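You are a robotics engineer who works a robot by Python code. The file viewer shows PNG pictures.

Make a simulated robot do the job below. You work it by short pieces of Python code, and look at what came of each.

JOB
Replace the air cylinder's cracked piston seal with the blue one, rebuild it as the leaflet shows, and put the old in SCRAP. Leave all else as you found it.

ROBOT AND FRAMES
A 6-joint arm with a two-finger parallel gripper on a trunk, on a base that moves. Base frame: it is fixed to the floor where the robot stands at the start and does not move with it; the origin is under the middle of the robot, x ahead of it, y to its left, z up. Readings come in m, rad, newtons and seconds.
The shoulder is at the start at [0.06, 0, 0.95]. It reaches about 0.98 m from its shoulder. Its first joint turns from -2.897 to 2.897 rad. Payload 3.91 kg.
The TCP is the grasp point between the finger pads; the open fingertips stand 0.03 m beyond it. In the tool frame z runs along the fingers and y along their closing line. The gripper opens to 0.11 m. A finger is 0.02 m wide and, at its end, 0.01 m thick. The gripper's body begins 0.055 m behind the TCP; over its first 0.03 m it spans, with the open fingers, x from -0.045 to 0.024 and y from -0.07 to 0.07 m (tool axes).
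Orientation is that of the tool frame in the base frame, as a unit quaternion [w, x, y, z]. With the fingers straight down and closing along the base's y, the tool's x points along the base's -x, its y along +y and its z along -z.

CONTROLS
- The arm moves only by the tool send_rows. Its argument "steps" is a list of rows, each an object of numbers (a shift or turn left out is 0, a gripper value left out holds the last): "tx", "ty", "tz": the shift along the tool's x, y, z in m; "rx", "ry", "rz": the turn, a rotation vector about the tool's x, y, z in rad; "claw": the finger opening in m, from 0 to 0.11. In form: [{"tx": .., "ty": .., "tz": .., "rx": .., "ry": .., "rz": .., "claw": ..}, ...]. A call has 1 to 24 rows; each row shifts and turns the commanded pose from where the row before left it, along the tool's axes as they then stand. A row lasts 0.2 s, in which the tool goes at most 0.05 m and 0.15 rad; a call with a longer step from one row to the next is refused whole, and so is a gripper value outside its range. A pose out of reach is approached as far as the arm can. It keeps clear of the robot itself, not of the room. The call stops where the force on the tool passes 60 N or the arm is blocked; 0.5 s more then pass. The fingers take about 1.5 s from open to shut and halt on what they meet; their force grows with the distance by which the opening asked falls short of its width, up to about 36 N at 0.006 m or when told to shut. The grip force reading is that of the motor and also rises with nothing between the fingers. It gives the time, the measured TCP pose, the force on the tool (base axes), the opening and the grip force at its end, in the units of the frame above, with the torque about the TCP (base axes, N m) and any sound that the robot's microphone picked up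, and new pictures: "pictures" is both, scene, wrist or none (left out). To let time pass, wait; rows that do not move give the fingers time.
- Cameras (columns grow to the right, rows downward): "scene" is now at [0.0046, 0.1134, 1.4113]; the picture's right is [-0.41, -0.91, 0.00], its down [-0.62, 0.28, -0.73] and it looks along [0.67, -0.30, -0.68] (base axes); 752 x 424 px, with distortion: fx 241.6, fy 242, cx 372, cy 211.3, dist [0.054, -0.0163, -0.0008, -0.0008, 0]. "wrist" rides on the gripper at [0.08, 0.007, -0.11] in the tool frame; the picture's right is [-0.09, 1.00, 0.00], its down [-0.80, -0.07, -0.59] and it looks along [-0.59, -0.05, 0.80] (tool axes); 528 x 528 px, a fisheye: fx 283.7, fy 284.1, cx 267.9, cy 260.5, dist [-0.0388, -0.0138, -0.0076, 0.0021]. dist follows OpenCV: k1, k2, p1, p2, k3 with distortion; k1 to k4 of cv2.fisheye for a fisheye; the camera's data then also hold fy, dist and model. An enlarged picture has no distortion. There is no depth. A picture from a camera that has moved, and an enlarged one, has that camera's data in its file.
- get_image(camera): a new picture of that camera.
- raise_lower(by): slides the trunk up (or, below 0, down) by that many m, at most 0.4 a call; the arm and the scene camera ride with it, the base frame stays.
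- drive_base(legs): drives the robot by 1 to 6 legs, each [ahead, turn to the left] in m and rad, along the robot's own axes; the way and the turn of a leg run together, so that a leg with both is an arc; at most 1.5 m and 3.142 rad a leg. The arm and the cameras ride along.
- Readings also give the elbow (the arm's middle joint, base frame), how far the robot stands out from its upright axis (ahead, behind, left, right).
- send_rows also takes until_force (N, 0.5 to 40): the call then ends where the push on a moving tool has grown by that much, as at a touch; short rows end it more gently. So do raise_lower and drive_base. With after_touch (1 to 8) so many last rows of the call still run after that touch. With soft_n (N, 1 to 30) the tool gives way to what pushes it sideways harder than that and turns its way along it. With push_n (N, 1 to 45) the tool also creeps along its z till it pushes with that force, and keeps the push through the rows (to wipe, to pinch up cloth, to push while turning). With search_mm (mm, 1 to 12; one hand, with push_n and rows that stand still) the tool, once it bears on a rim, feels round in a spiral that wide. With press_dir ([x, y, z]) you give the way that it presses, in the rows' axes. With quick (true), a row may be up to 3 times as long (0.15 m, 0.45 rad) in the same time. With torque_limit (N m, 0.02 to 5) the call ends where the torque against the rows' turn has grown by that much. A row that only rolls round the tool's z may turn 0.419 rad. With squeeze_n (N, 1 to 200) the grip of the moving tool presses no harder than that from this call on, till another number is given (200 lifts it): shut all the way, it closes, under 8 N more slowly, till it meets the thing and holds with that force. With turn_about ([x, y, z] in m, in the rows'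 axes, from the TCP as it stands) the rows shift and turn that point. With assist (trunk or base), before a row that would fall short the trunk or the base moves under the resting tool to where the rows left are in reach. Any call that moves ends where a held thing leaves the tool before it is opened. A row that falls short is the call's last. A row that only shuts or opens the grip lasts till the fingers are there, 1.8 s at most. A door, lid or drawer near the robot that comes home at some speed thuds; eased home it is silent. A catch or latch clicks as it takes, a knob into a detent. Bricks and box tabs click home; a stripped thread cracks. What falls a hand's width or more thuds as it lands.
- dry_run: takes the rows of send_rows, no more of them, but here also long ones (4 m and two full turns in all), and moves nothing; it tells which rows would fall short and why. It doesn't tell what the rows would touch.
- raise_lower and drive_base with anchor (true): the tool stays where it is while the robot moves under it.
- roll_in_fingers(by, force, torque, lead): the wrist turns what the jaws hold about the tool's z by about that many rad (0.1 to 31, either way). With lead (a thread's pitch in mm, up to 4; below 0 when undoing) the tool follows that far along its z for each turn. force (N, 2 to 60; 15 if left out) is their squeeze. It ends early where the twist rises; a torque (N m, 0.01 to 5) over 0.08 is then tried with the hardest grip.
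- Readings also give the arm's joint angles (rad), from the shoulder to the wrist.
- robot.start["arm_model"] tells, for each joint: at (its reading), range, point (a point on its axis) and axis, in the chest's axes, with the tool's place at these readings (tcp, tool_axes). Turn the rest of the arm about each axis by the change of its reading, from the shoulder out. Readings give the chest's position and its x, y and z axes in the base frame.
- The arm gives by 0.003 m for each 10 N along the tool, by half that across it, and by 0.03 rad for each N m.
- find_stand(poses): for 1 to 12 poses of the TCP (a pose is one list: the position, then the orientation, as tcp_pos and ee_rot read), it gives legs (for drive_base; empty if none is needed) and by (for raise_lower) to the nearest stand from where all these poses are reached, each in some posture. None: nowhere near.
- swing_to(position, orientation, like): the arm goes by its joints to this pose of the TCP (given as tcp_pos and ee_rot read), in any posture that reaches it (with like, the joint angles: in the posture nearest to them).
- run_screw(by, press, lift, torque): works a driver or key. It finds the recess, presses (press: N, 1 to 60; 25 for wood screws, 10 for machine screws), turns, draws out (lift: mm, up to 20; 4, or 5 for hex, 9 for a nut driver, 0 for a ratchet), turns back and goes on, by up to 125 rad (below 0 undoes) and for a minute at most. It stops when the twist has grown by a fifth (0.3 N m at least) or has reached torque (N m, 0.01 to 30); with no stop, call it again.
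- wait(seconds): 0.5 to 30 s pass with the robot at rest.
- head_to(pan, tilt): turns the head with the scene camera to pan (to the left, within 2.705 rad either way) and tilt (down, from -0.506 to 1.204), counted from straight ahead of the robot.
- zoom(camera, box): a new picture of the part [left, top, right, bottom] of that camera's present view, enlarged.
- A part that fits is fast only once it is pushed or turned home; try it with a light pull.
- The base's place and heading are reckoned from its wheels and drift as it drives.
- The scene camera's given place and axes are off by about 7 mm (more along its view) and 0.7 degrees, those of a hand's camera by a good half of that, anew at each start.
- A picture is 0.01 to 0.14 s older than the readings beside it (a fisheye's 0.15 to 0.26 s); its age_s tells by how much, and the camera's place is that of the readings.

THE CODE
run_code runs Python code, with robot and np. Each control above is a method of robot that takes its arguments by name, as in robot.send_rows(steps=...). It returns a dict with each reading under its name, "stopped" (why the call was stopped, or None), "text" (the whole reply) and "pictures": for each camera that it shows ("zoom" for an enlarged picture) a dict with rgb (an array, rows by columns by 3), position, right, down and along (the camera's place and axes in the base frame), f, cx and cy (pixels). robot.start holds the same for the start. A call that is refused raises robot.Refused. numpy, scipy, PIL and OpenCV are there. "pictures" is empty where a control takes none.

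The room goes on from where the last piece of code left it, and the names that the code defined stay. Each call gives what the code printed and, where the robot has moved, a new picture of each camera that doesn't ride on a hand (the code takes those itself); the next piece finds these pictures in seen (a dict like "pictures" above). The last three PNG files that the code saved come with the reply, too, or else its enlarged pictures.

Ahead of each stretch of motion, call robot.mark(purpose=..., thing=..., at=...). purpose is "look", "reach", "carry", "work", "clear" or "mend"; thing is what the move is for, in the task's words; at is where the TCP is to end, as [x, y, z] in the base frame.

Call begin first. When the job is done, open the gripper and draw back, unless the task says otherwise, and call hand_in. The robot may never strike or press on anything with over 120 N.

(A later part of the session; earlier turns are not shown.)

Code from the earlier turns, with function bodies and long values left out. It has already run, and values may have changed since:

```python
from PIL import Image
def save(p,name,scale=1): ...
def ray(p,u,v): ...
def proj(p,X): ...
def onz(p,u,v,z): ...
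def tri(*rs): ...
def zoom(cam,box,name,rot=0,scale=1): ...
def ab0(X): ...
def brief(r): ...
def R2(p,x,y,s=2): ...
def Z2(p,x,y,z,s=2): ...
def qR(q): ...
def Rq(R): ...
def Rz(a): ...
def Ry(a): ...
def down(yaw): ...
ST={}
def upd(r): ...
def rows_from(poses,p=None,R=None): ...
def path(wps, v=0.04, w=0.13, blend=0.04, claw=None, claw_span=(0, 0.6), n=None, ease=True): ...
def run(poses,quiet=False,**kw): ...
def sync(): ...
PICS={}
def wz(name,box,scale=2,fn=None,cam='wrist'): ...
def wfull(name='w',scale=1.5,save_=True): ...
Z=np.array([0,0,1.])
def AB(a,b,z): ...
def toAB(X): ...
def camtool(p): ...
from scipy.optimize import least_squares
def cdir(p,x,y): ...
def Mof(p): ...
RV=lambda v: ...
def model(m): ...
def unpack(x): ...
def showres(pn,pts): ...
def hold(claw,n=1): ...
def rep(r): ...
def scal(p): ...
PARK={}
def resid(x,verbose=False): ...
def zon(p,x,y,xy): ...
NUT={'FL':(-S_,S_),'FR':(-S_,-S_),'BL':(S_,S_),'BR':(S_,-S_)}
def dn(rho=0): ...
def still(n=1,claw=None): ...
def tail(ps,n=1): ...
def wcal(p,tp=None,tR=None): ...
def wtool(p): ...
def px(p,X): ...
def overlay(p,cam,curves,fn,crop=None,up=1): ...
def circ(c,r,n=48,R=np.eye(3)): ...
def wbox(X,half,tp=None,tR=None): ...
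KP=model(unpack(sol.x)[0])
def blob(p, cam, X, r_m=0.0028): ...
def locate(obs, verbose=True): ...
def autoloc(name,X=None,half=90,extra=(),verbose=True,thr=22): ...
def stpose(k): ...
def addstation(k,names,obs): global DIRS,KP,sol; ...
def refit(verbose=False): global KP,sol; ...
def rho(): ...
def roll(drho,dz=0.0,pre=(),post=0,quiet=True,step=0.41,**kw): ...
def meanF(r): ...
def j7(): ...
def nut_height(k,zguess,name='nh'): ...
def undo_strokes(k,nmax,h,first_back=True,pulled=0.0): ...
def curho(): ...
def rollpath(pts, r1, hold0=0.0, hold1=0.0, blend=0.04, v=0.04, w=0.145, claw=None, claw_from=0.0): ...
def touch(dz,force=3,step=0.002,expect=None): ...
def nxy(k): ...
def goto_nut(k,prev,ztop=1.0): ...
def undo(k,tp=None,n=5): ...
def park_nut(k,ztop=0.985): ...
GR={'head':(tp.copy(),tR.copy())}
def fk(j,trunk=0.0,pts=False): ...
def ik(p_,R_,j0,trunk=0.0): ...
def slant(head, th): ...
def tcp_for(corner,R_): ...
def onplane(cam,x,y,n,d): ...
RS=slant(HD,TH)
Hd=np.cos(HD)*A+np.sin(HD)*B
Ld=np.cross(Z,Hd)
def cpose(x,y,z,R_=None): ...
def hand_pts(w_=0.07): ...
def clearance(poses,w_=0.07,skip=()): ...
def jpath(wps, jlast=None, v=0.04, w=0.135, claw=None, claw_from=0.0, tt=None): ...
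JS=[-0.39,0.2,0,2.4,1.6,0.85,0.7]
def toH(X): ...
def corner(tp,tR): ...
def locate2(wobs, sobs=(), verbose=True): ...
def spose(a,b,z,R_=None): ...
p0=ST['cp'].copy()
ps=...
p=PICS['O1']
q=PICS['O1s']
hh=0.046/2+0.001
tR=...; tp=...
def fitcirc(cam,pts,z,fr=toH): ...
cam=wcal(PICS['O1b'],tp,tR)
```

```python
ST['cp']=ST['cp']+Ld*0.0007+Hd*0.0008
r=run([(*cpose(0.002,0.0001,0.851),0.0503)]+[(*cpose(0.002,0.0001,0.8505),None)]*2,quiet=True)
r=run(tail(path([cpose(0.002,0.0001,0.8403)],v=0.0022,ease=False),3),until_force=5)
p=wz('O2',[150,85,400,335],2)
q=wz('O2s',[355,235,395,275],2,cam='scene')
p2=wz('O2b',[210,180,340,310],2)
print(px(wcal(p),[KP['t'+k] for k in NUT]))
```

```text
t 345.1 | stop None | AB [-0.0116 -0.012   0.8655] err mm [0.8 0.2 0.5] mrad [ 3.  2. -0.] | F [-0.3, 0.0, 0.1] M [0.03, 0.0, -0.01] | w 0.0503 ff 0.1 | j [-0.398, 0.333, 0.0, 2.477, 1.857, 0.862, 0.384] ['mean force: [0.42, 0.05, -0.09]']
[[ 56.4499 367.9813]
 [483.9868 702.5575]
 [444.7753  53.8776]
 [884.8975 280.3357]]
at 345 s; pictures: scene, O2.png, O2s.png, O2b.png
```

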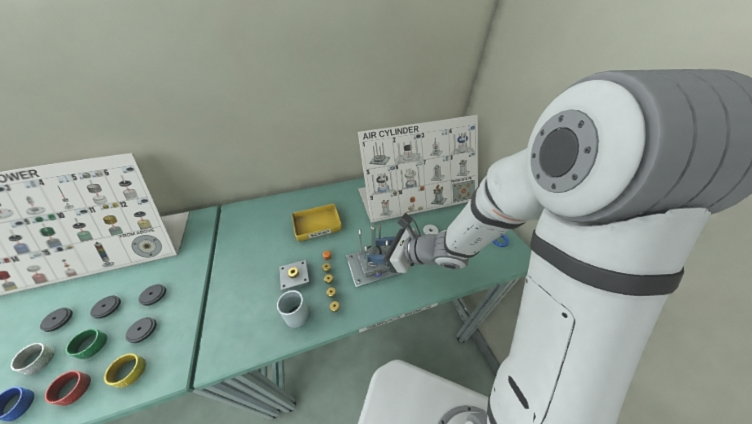

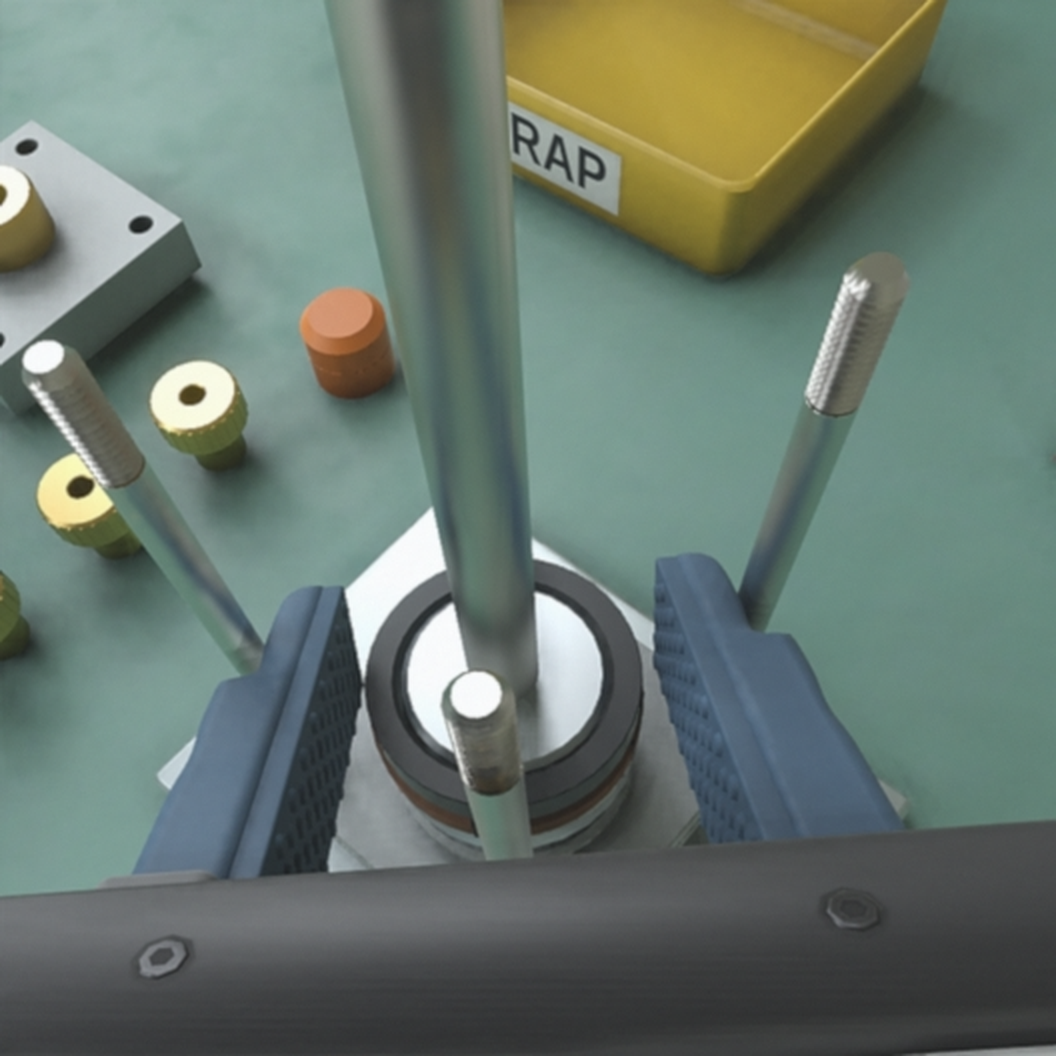

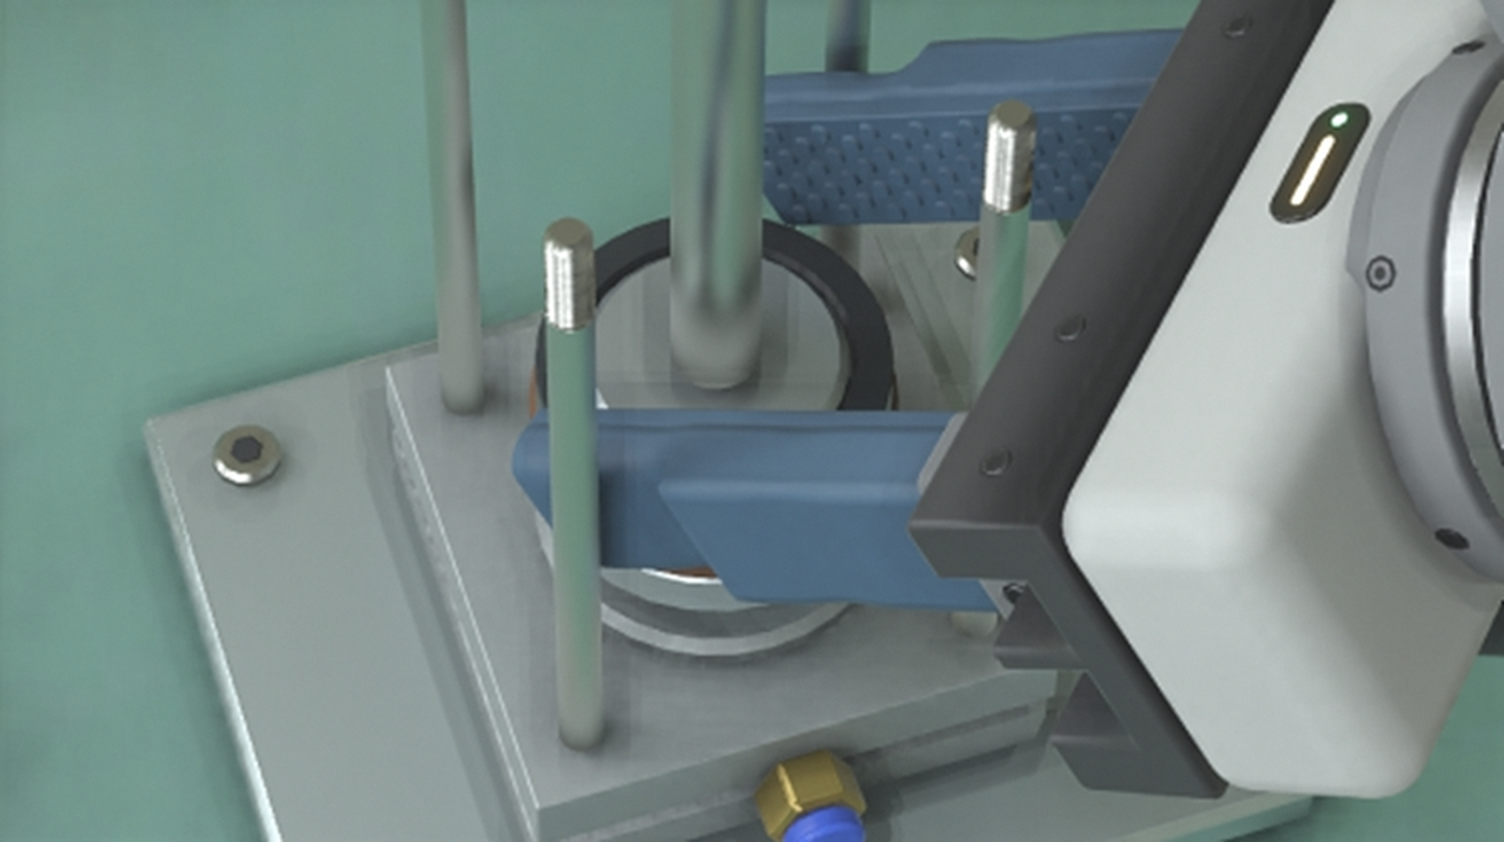

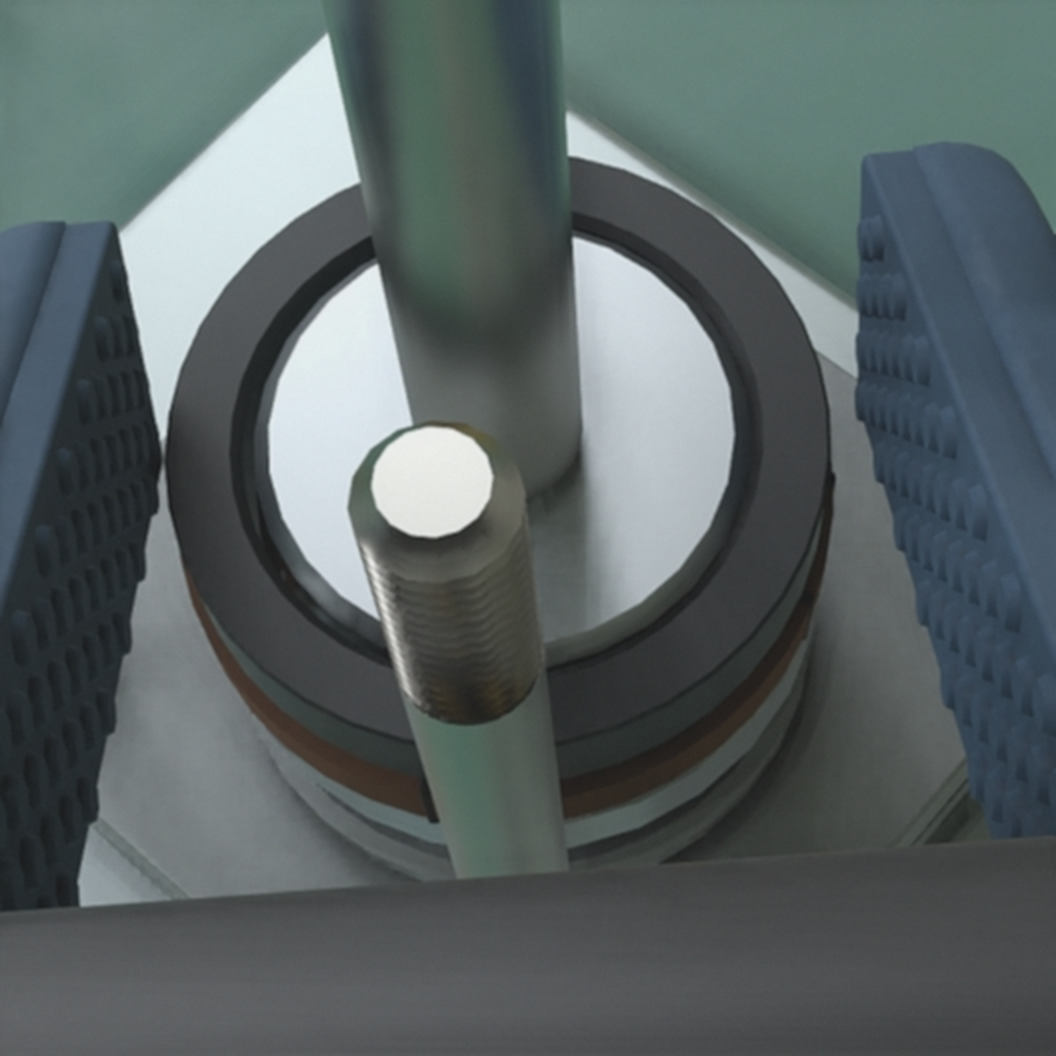

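```python
p=PICS['O2']; q=PICS['O2s']; hh=0.0503/2+0.001
tp,tR=locate2([(p,KP['tFL'],44,357),(p,KP['tFR'],476,694),(p,KP['tBR'],881,271),(PICS['O2b'],KP['tFR'],432,481)],[(q,(0.0096,-hh,0.03),539,412)])
cz=corner(tp,tR)
if 0.8393<cz[2]<0.8415:
    dy=-cz[1]*0.7
    r=run([(ST['cp']+Ld*dy,ST['cR'],None)],quiet=True); ST['cp']=ST['cp']-Ld*dy
    r=run(hold(0.0)+still(4),squeeze_n=15)
    GR['ring']=(ST['cp'].copy(),ST['cR'].copy())
    p2=wz('O3b',[210,180,340,310],2)
    robot.mark(purpose='work',thing='black guide ring',at=list(cpose(0.002,0,0.965)[0]))
    r=run(tail(path([cpose(0.002,0.0001,0.86)],v=0.004,ease=False),2),until_force=5)
    q=wz('O4s',[355,230,395,270],2,cam='scene')
    p2=wz('O4b',[210,180,340,310],2)
```

```text
corner [ 0.0024 -0.0007  0.8398] true-cmd mm (fwd,left,z) [ 0.47 -0.8  -0.52] rot [ 1.3  2.1 -1.1] | from reading [-0.5 -0.2 -0.7 -1.2 -0.3  0.4] res [ 0.7  0.7 -0.3  0.2 -0.1 -1.  -0.3 -0.  -0.7 -0.1]
t 347.2 | stop None | AB [-0.012  -0.0117  0.8659] err mm [0.5 0.6 0.9] mrad [ 3.  2. -0.] | F [-0.4, 0.4, 0.8] M [0.0, -0.02, 0.0] | w 0.0472 ff 14.3 | j [-0.398, 0.335, 0.0, 2.478, 1.859, 0.864, 0.38] ['mean force: [-0.03, 0.09, 0.32]']
t 348.8 | stop None | AB [-0.0118 -0.0121  0.8862] err mm [0.6 0.1 1.5] mrad [ 3.  2. -0.] | F [0.6, 1.1, -0.5] M [0.0, 0.02, -0.01] | w 0.0472 ff 14.4 | j [-0.398, 0.276, 0.0, 2.471, 1.803, 0.845, 0.466] ['mean force: [-0.4, -0.27, -0.14]']
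at 349 s; pictures: scene, O3b.png, O4s.png, O4b.png
```

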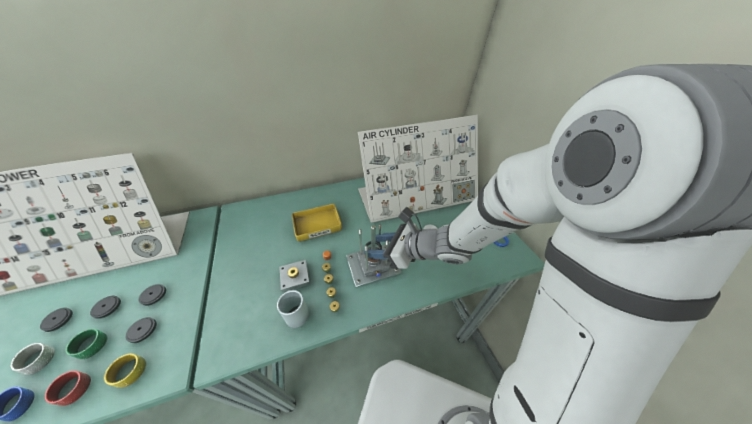

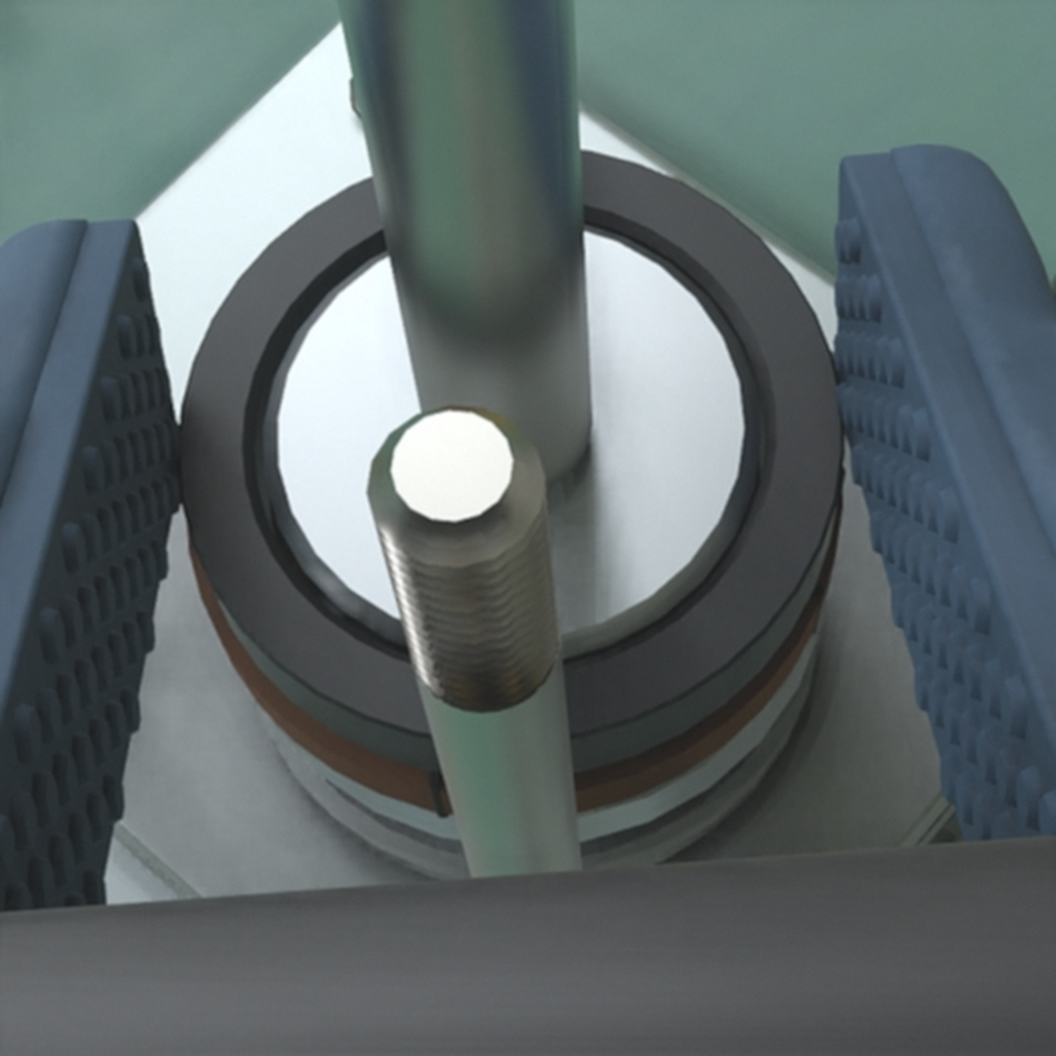

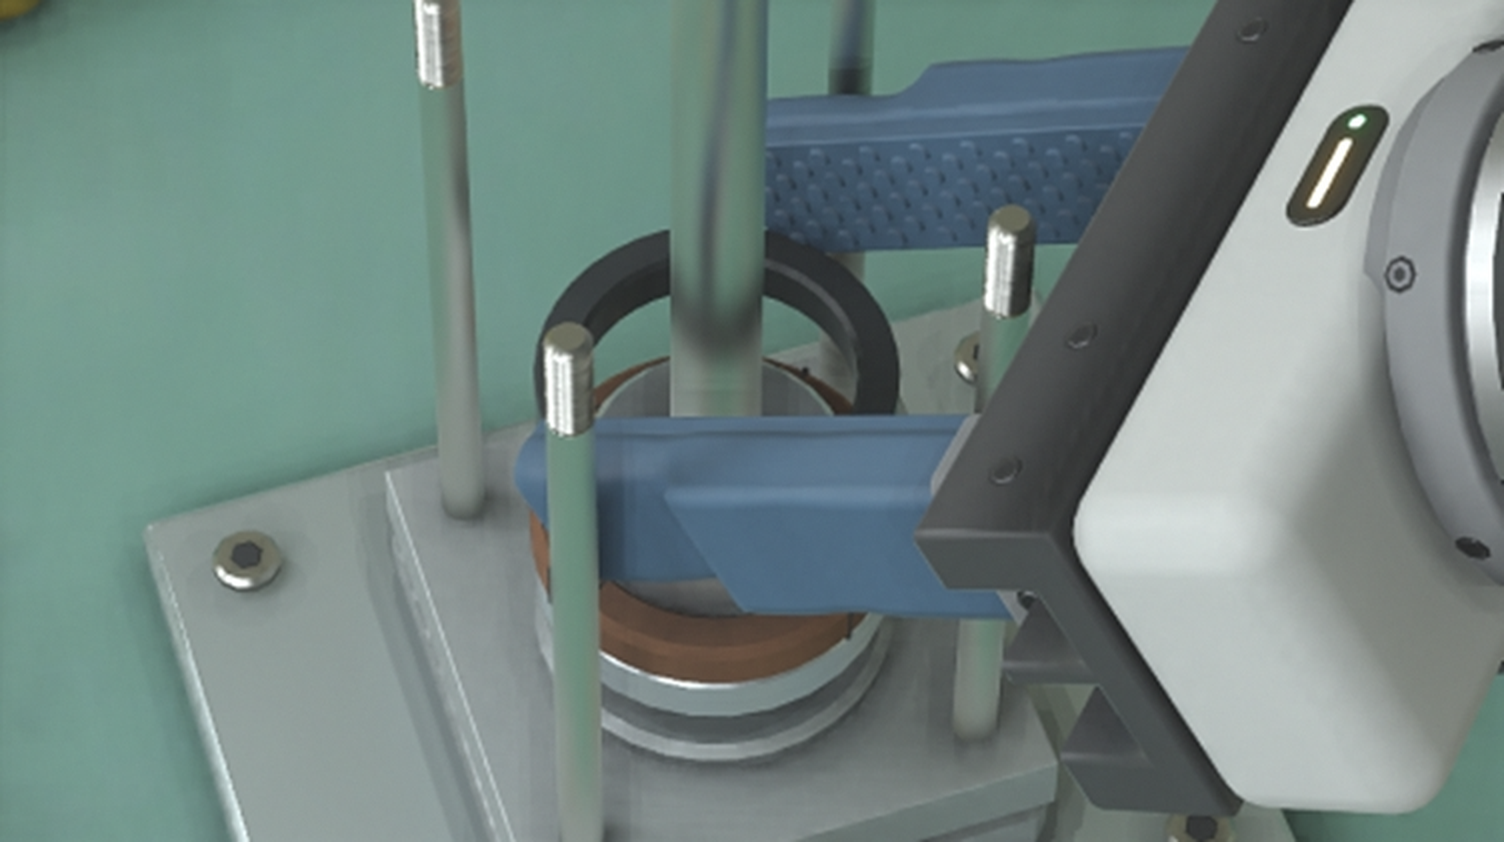

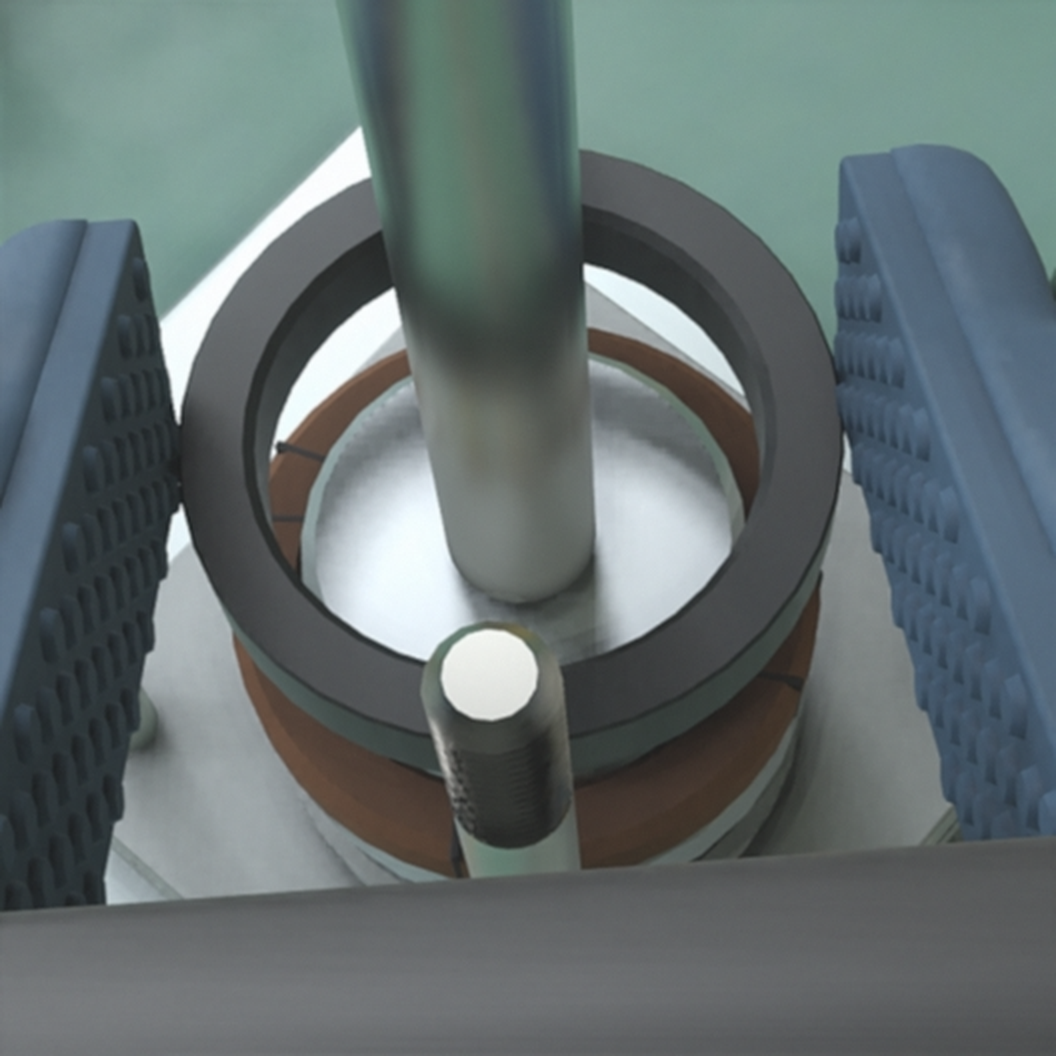

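```python
robot.mark(purpose='carry',thing='black guide ring',at=list(spose(0.0,-0.16,0.781)[0]))
def lift_out(z1=0.93):
    z0=corner(ST['cp'],ST['cR']); n=int(np.ceil((z1-z0[2])/0.012))
    return [(*cpose(z0[0],z0[1],z0[2]+(z1-z0[2])*((i+1)/n)**1.15),None) for i in range(n)]
def then(ps,wps,**kw):
    sv=(ST['cp'],ST['cR']); ST['cp'],ST['cR']=ps[-1][0],ps[-1][1]
    try: out=ps+path(wps,**kw)
    finally: ST['cp'],ST['cR']=sv
    return out
ps=then(lift_out(),[cpose(0.002,0,0.982),spose(0.0,-0.16,0.97),spose(0.0,-0.16,0.793)],blend=[0.014,0.06],v=0.035)
print(clearance(ps[8:],0.048))
r=run(ps)
r=touch(-0.017,force=2.5,step=0.0015); PARK['ring']=(ST['cp'].copy(),ST['cR'].copy()); cc=toAB(ST['p']+ST['R']@np.array([-0.01,0,0.03])); print(cc)
p2=wz('O5b',[210,180,340,310],2)
if r['stopped'] and cc[2]<0.784:
    robot.mark(purpose='clear',thing='black guide ring',at=list(ST['cp']+Z*0.03))
    r=run(hold(0.055),quiet=True)
    robot.mark(purpose='reach',thing='cracked seal',at=list(cpose(0.002,0,0.832)[0]))
    p0=ST['cp'].copy()
    ps=path([(p0+Z*0.04,RS),cpose(-0.078,-0.05,0.858),cpose(-0.068,0,0.853),cpose(-0.022,0,0.846)],blend=[0.02,0.03,0.012],v=0.028,claw=0.046,claw_span=(0.3,1))
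    print(clearance(ps,0.047),max(ik(q_[0],q_[1],JS)[0][3] for q_ in ps))
    r=run(ps)
    r=run(tail(path([cpose(0.0015,0,0.8445)],v=0.005,ease=False),3),until_force=5)
    p=wz('P1',[150,85,400,335],2)
    q=wz('P1s',[355,235,395,275],2,cam='scene')
    p2=wz('P1b',[210,180,340,310],2)
```

```text
{'rod': (0.0291, 0), 'table': (0.014, 10)}
t 353.0 | stop None | AB [-0.0151 -0.1737  0.8181] err mm [-1.   0.6  0.4] mrad [ 3.  2. -0.] | F [-0.1, -0.1, 0.2] M [-0.01, -0.02, -0.03] | w 0.0472 ff 13.4 | j [0.01, 0.555, 0.0, 2.267, 1.471, 0.993, 0.384] []
t 355.6 | stop stopped in row 10: the force on the tool changed by as much as was asked; the commanded pose now lies on the row's line, as far along as the tool got | AB [-0.0141 -0.1734  0.8086] err mm [0.  0.6 0. ] mrad [ 2.  0. -3.] | F [0.6, -0.3, 1.2] M [0.02, -0.07, -0.02] | w 0.0472 ff 14.6 | j [0.009, 0.585, 0.0, 2.264, 1.489, 0.99, 0.353] ["stopped in row 10: the force on the tool changed by as much as was asked; the commanded pose now lies on the row's line, as far along as the tool got"]
[-0.0002 -0.1594  0.7839]
{'rod': (0.0197, 9), 'block': (0.037, 9), 'tieFL': (0.0096, 9), 'tieFR': (0.0203, 8), 'tieBR': (0.0094, 9), 'table': (0.0138, 0)} 2.5340382298067654
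t 358.7 | stop None | AB [-0.0286 -0.0278  0.8687] err mm [ 1.2  1.4 -2. ] mrad [-1.  5. -7.] | F [0.3, 0.5, -0.6] M [-0.02, 0.04, 0.02] | w 0.0465 ff 0.0 | j [-0.337, 0.305, 0.0, 2.512, 1.801, 0.88, 0.382] []
t 360.5 | stop None | AB [-0.0132 -0.0111  0.8675] err mm [ 0.   1.9 -1.7] mrad [ 0.  3. -9.] | F [-0.6, 0.5, -0.1] M [-0.03, -0.02, 0.0] | w 0.0465 ff 0.1 | j [-0.4, 0.325, 0.0, 2.482, 1.857, 0.857, 0.389] ['mean force: [0.42, 0.21, 0.11]']
at 361 s; pictures: scene, P1.png, P1s.png, P1b.png
```

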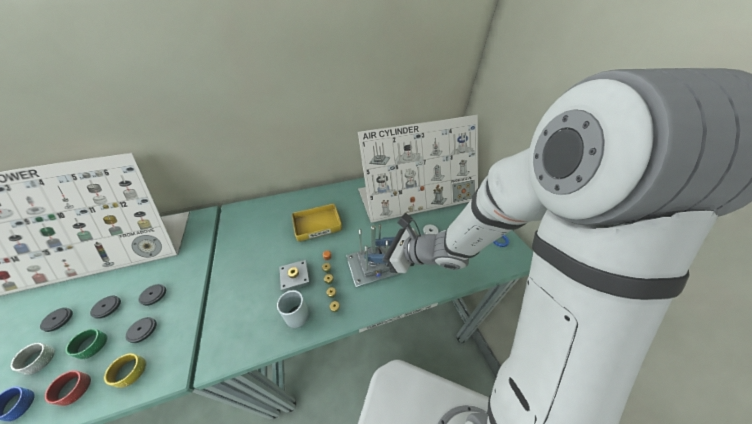

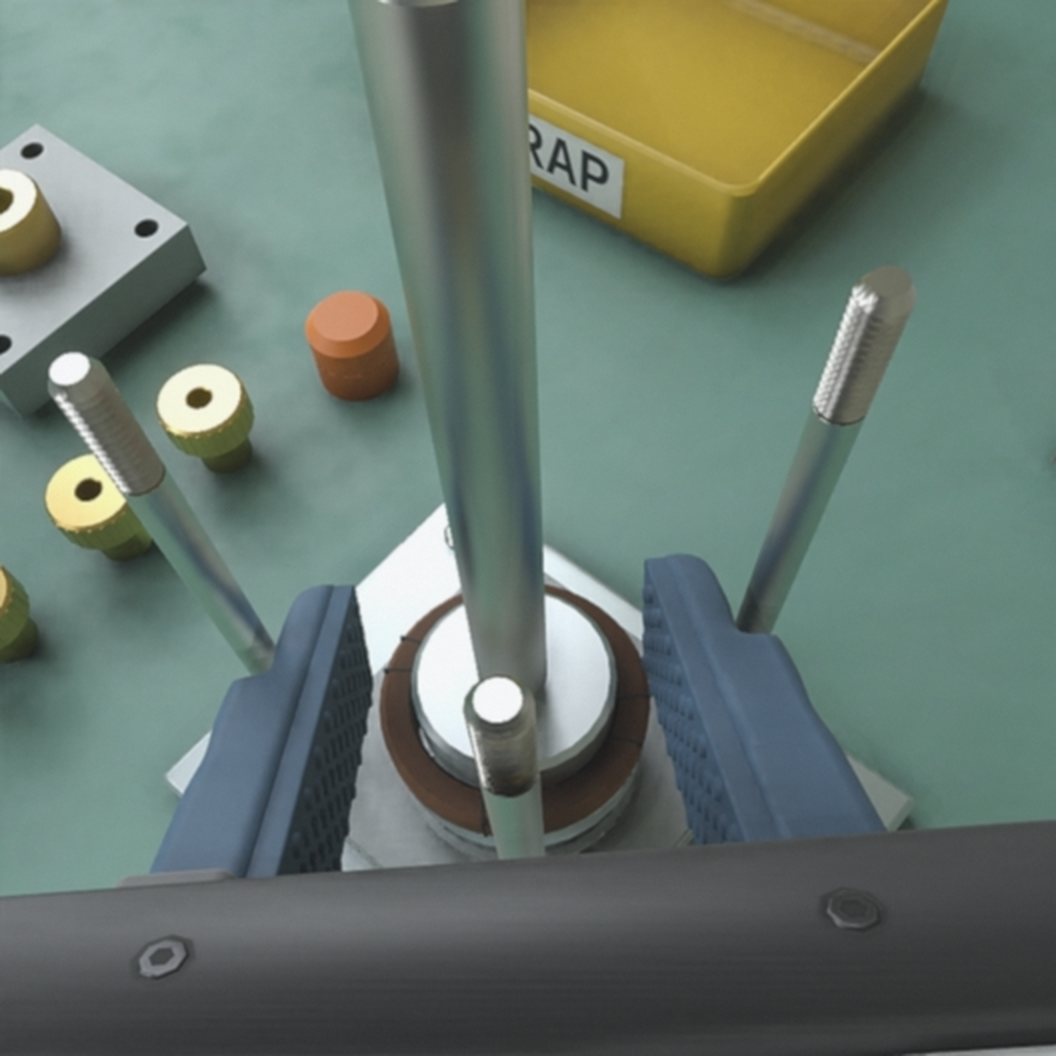

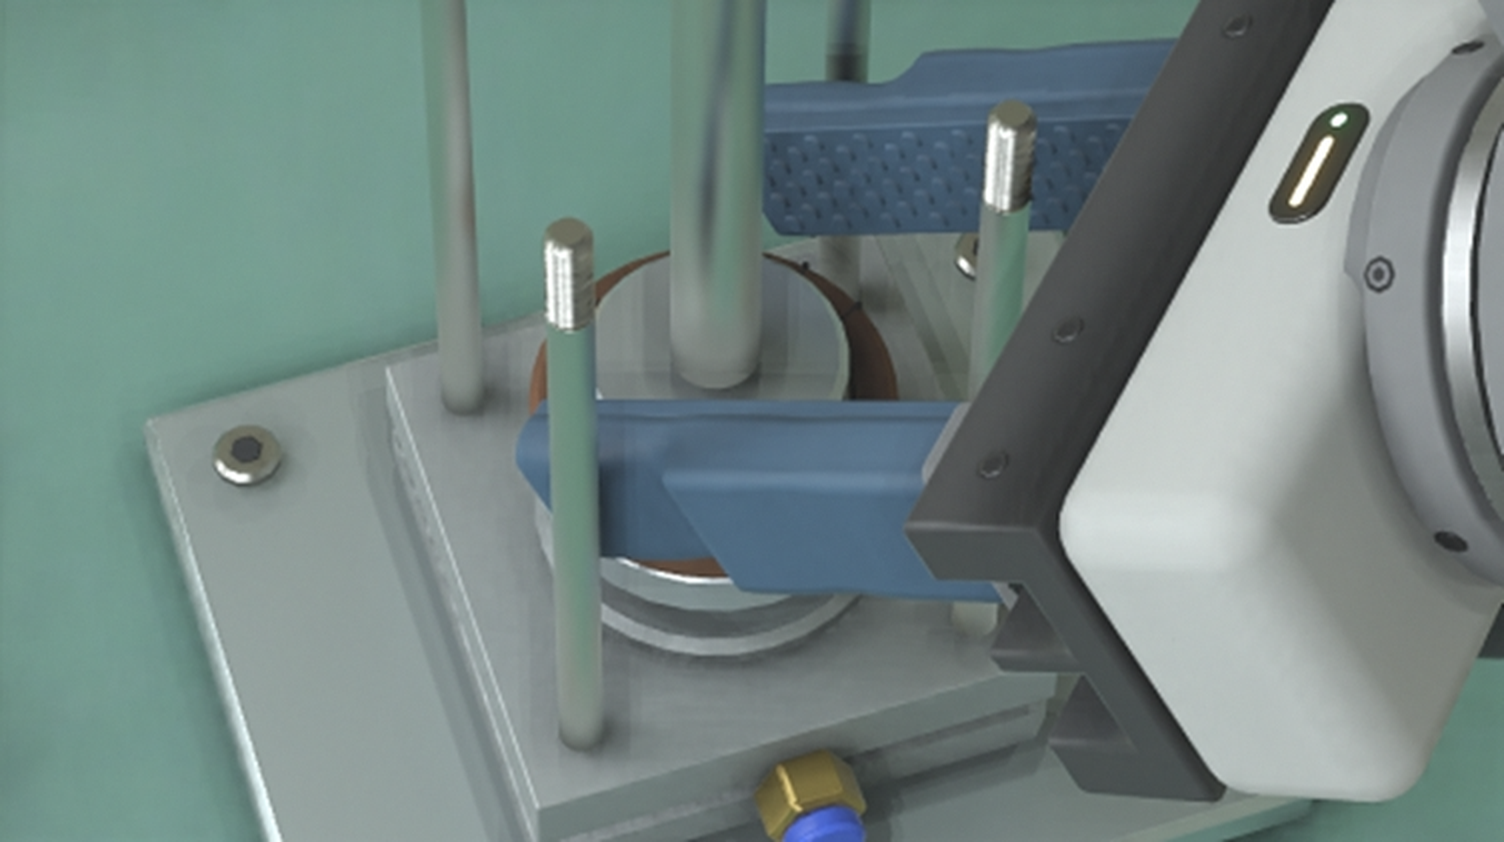

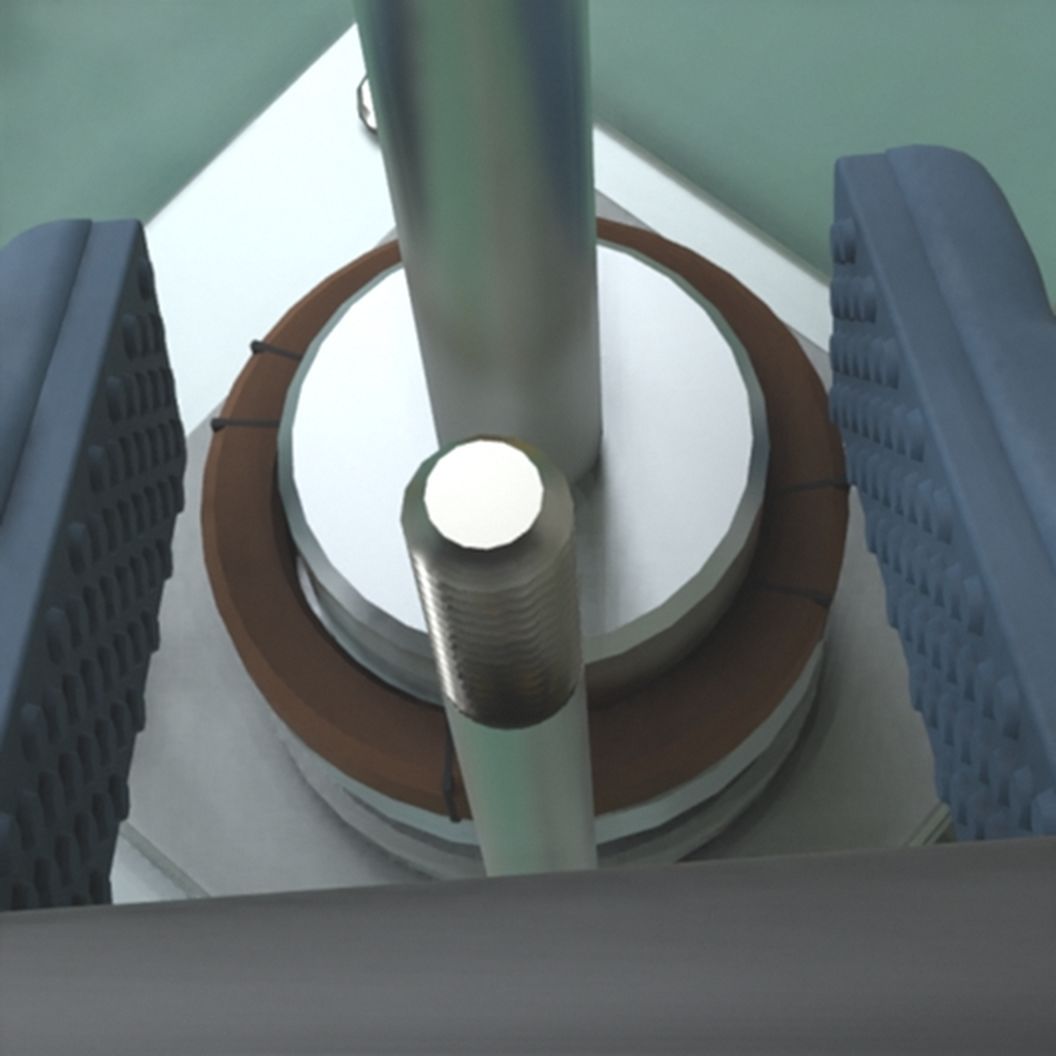

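```python
p=PICS['P1']; q=PICS['P1s']; hh=0.046/2+0.001
tp,tR=locate2([(p,KP['tFL'],71,369),(p,KP['tFR'],498,700),(p,KP['tBR'],888,284),(PICS['P1b'],KP['tFR'],484,493)],[(q,(0.0096,-hh,0.03),542,402),(q,(-0.0096,hh,0.03),779,235)])
cam=wcal(PICS['P1b'],tp,tR)
print('seal',fitcirc(cam,[(202,505),(220,410),(290,303),(398,239),(598,217),(720,265),(800,350),(847,470),(845,550),(215,600)],0.8375))
print('hub flat',fitcirc(cam,[(293,440),(325,335),(402,268),(598,245),(700,310),(752,440),(700,570),(583,636),(425,632),(330,555)],0.8463))
Image.open('O5b.png').save('a.png')
```

```text
corner [0.0019 0.0007 0.8418] true-cmd mm (fwd,left,z) [ 0.47  0.78 -2.6 ] rot [-0.9  3.1 -5.7] | from reading [-0.8 -0.6 -0.7 -0.7 -0.3  1.3] res [-0.2  1.1  0.  -0.3  0.1 -0.8  0.3  0.1  0.3 -1.  -0.1  0.3]
seal (array([-0.0007,  0.0002,  0.0245]), np.float64(0.0002734772107109047))
hub flat (array([-0.0003, -0.0002,  0.0165]), np.float64(0.0002109140547092922))
at 361 s; pictures: a.png
```

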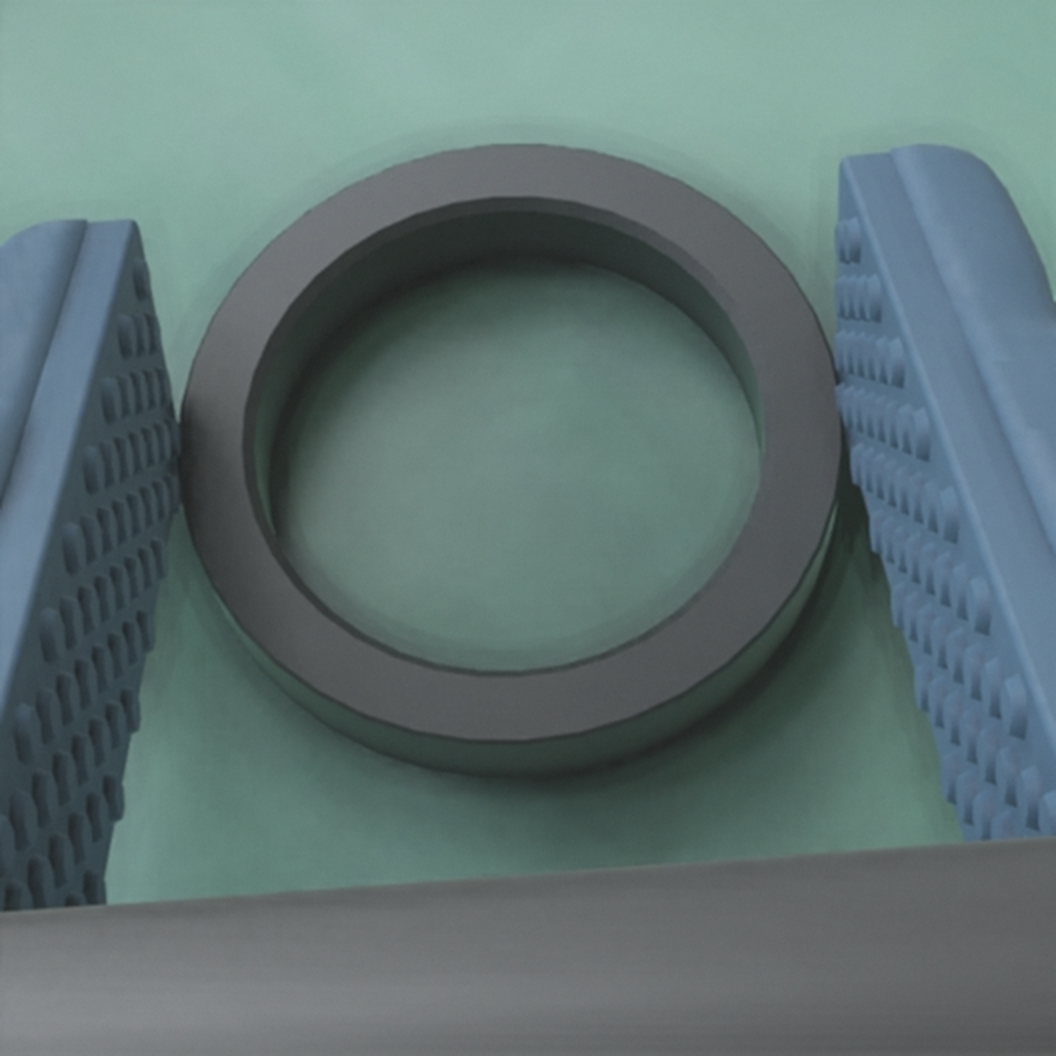

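```python
ST['cp']=ST['cp']+Ld*0.0002+Hd*0.0004-Z*0.0023; ST['cR']=RV([0,0.002,-0.004])@ST['cR']
r=run([(*cpose(0.0013,0.0002,0.842),0.0508)]+[(*cpose(0.0013,0.0002,0.8415),None)]*2,quiet=True)
r=run(tail(path([cpose(0.0013,0.0002,0.8322)],v=0.0022,ease=False),3),until_force=5)
p=wz('P2',[145,80,405,340],2)
q=wz('P2s',[355,235,395,275],2,cam='scene')
p2=wz('P2b',[210,180,340,310],2)
```

```text
t 363.0 | stop None | AB [-0.0131 -0.012   0.8586] err mm [0.1 0.9 1.7] mrad [-1.  6.  0.] | F [-0.1, 0.2, 0.2] M [-0.05, -0.02, -0.01] | w 0.0506 ff 0.2 | j [-0.394, 0.354, 0.0, 2.48, 1.868, 0.869, 0.353] ['mean force: [-0.17, -0.69, 0.25]']
at 363 s; pictures: scene, P2.png, P2s.png, P2b.png
```

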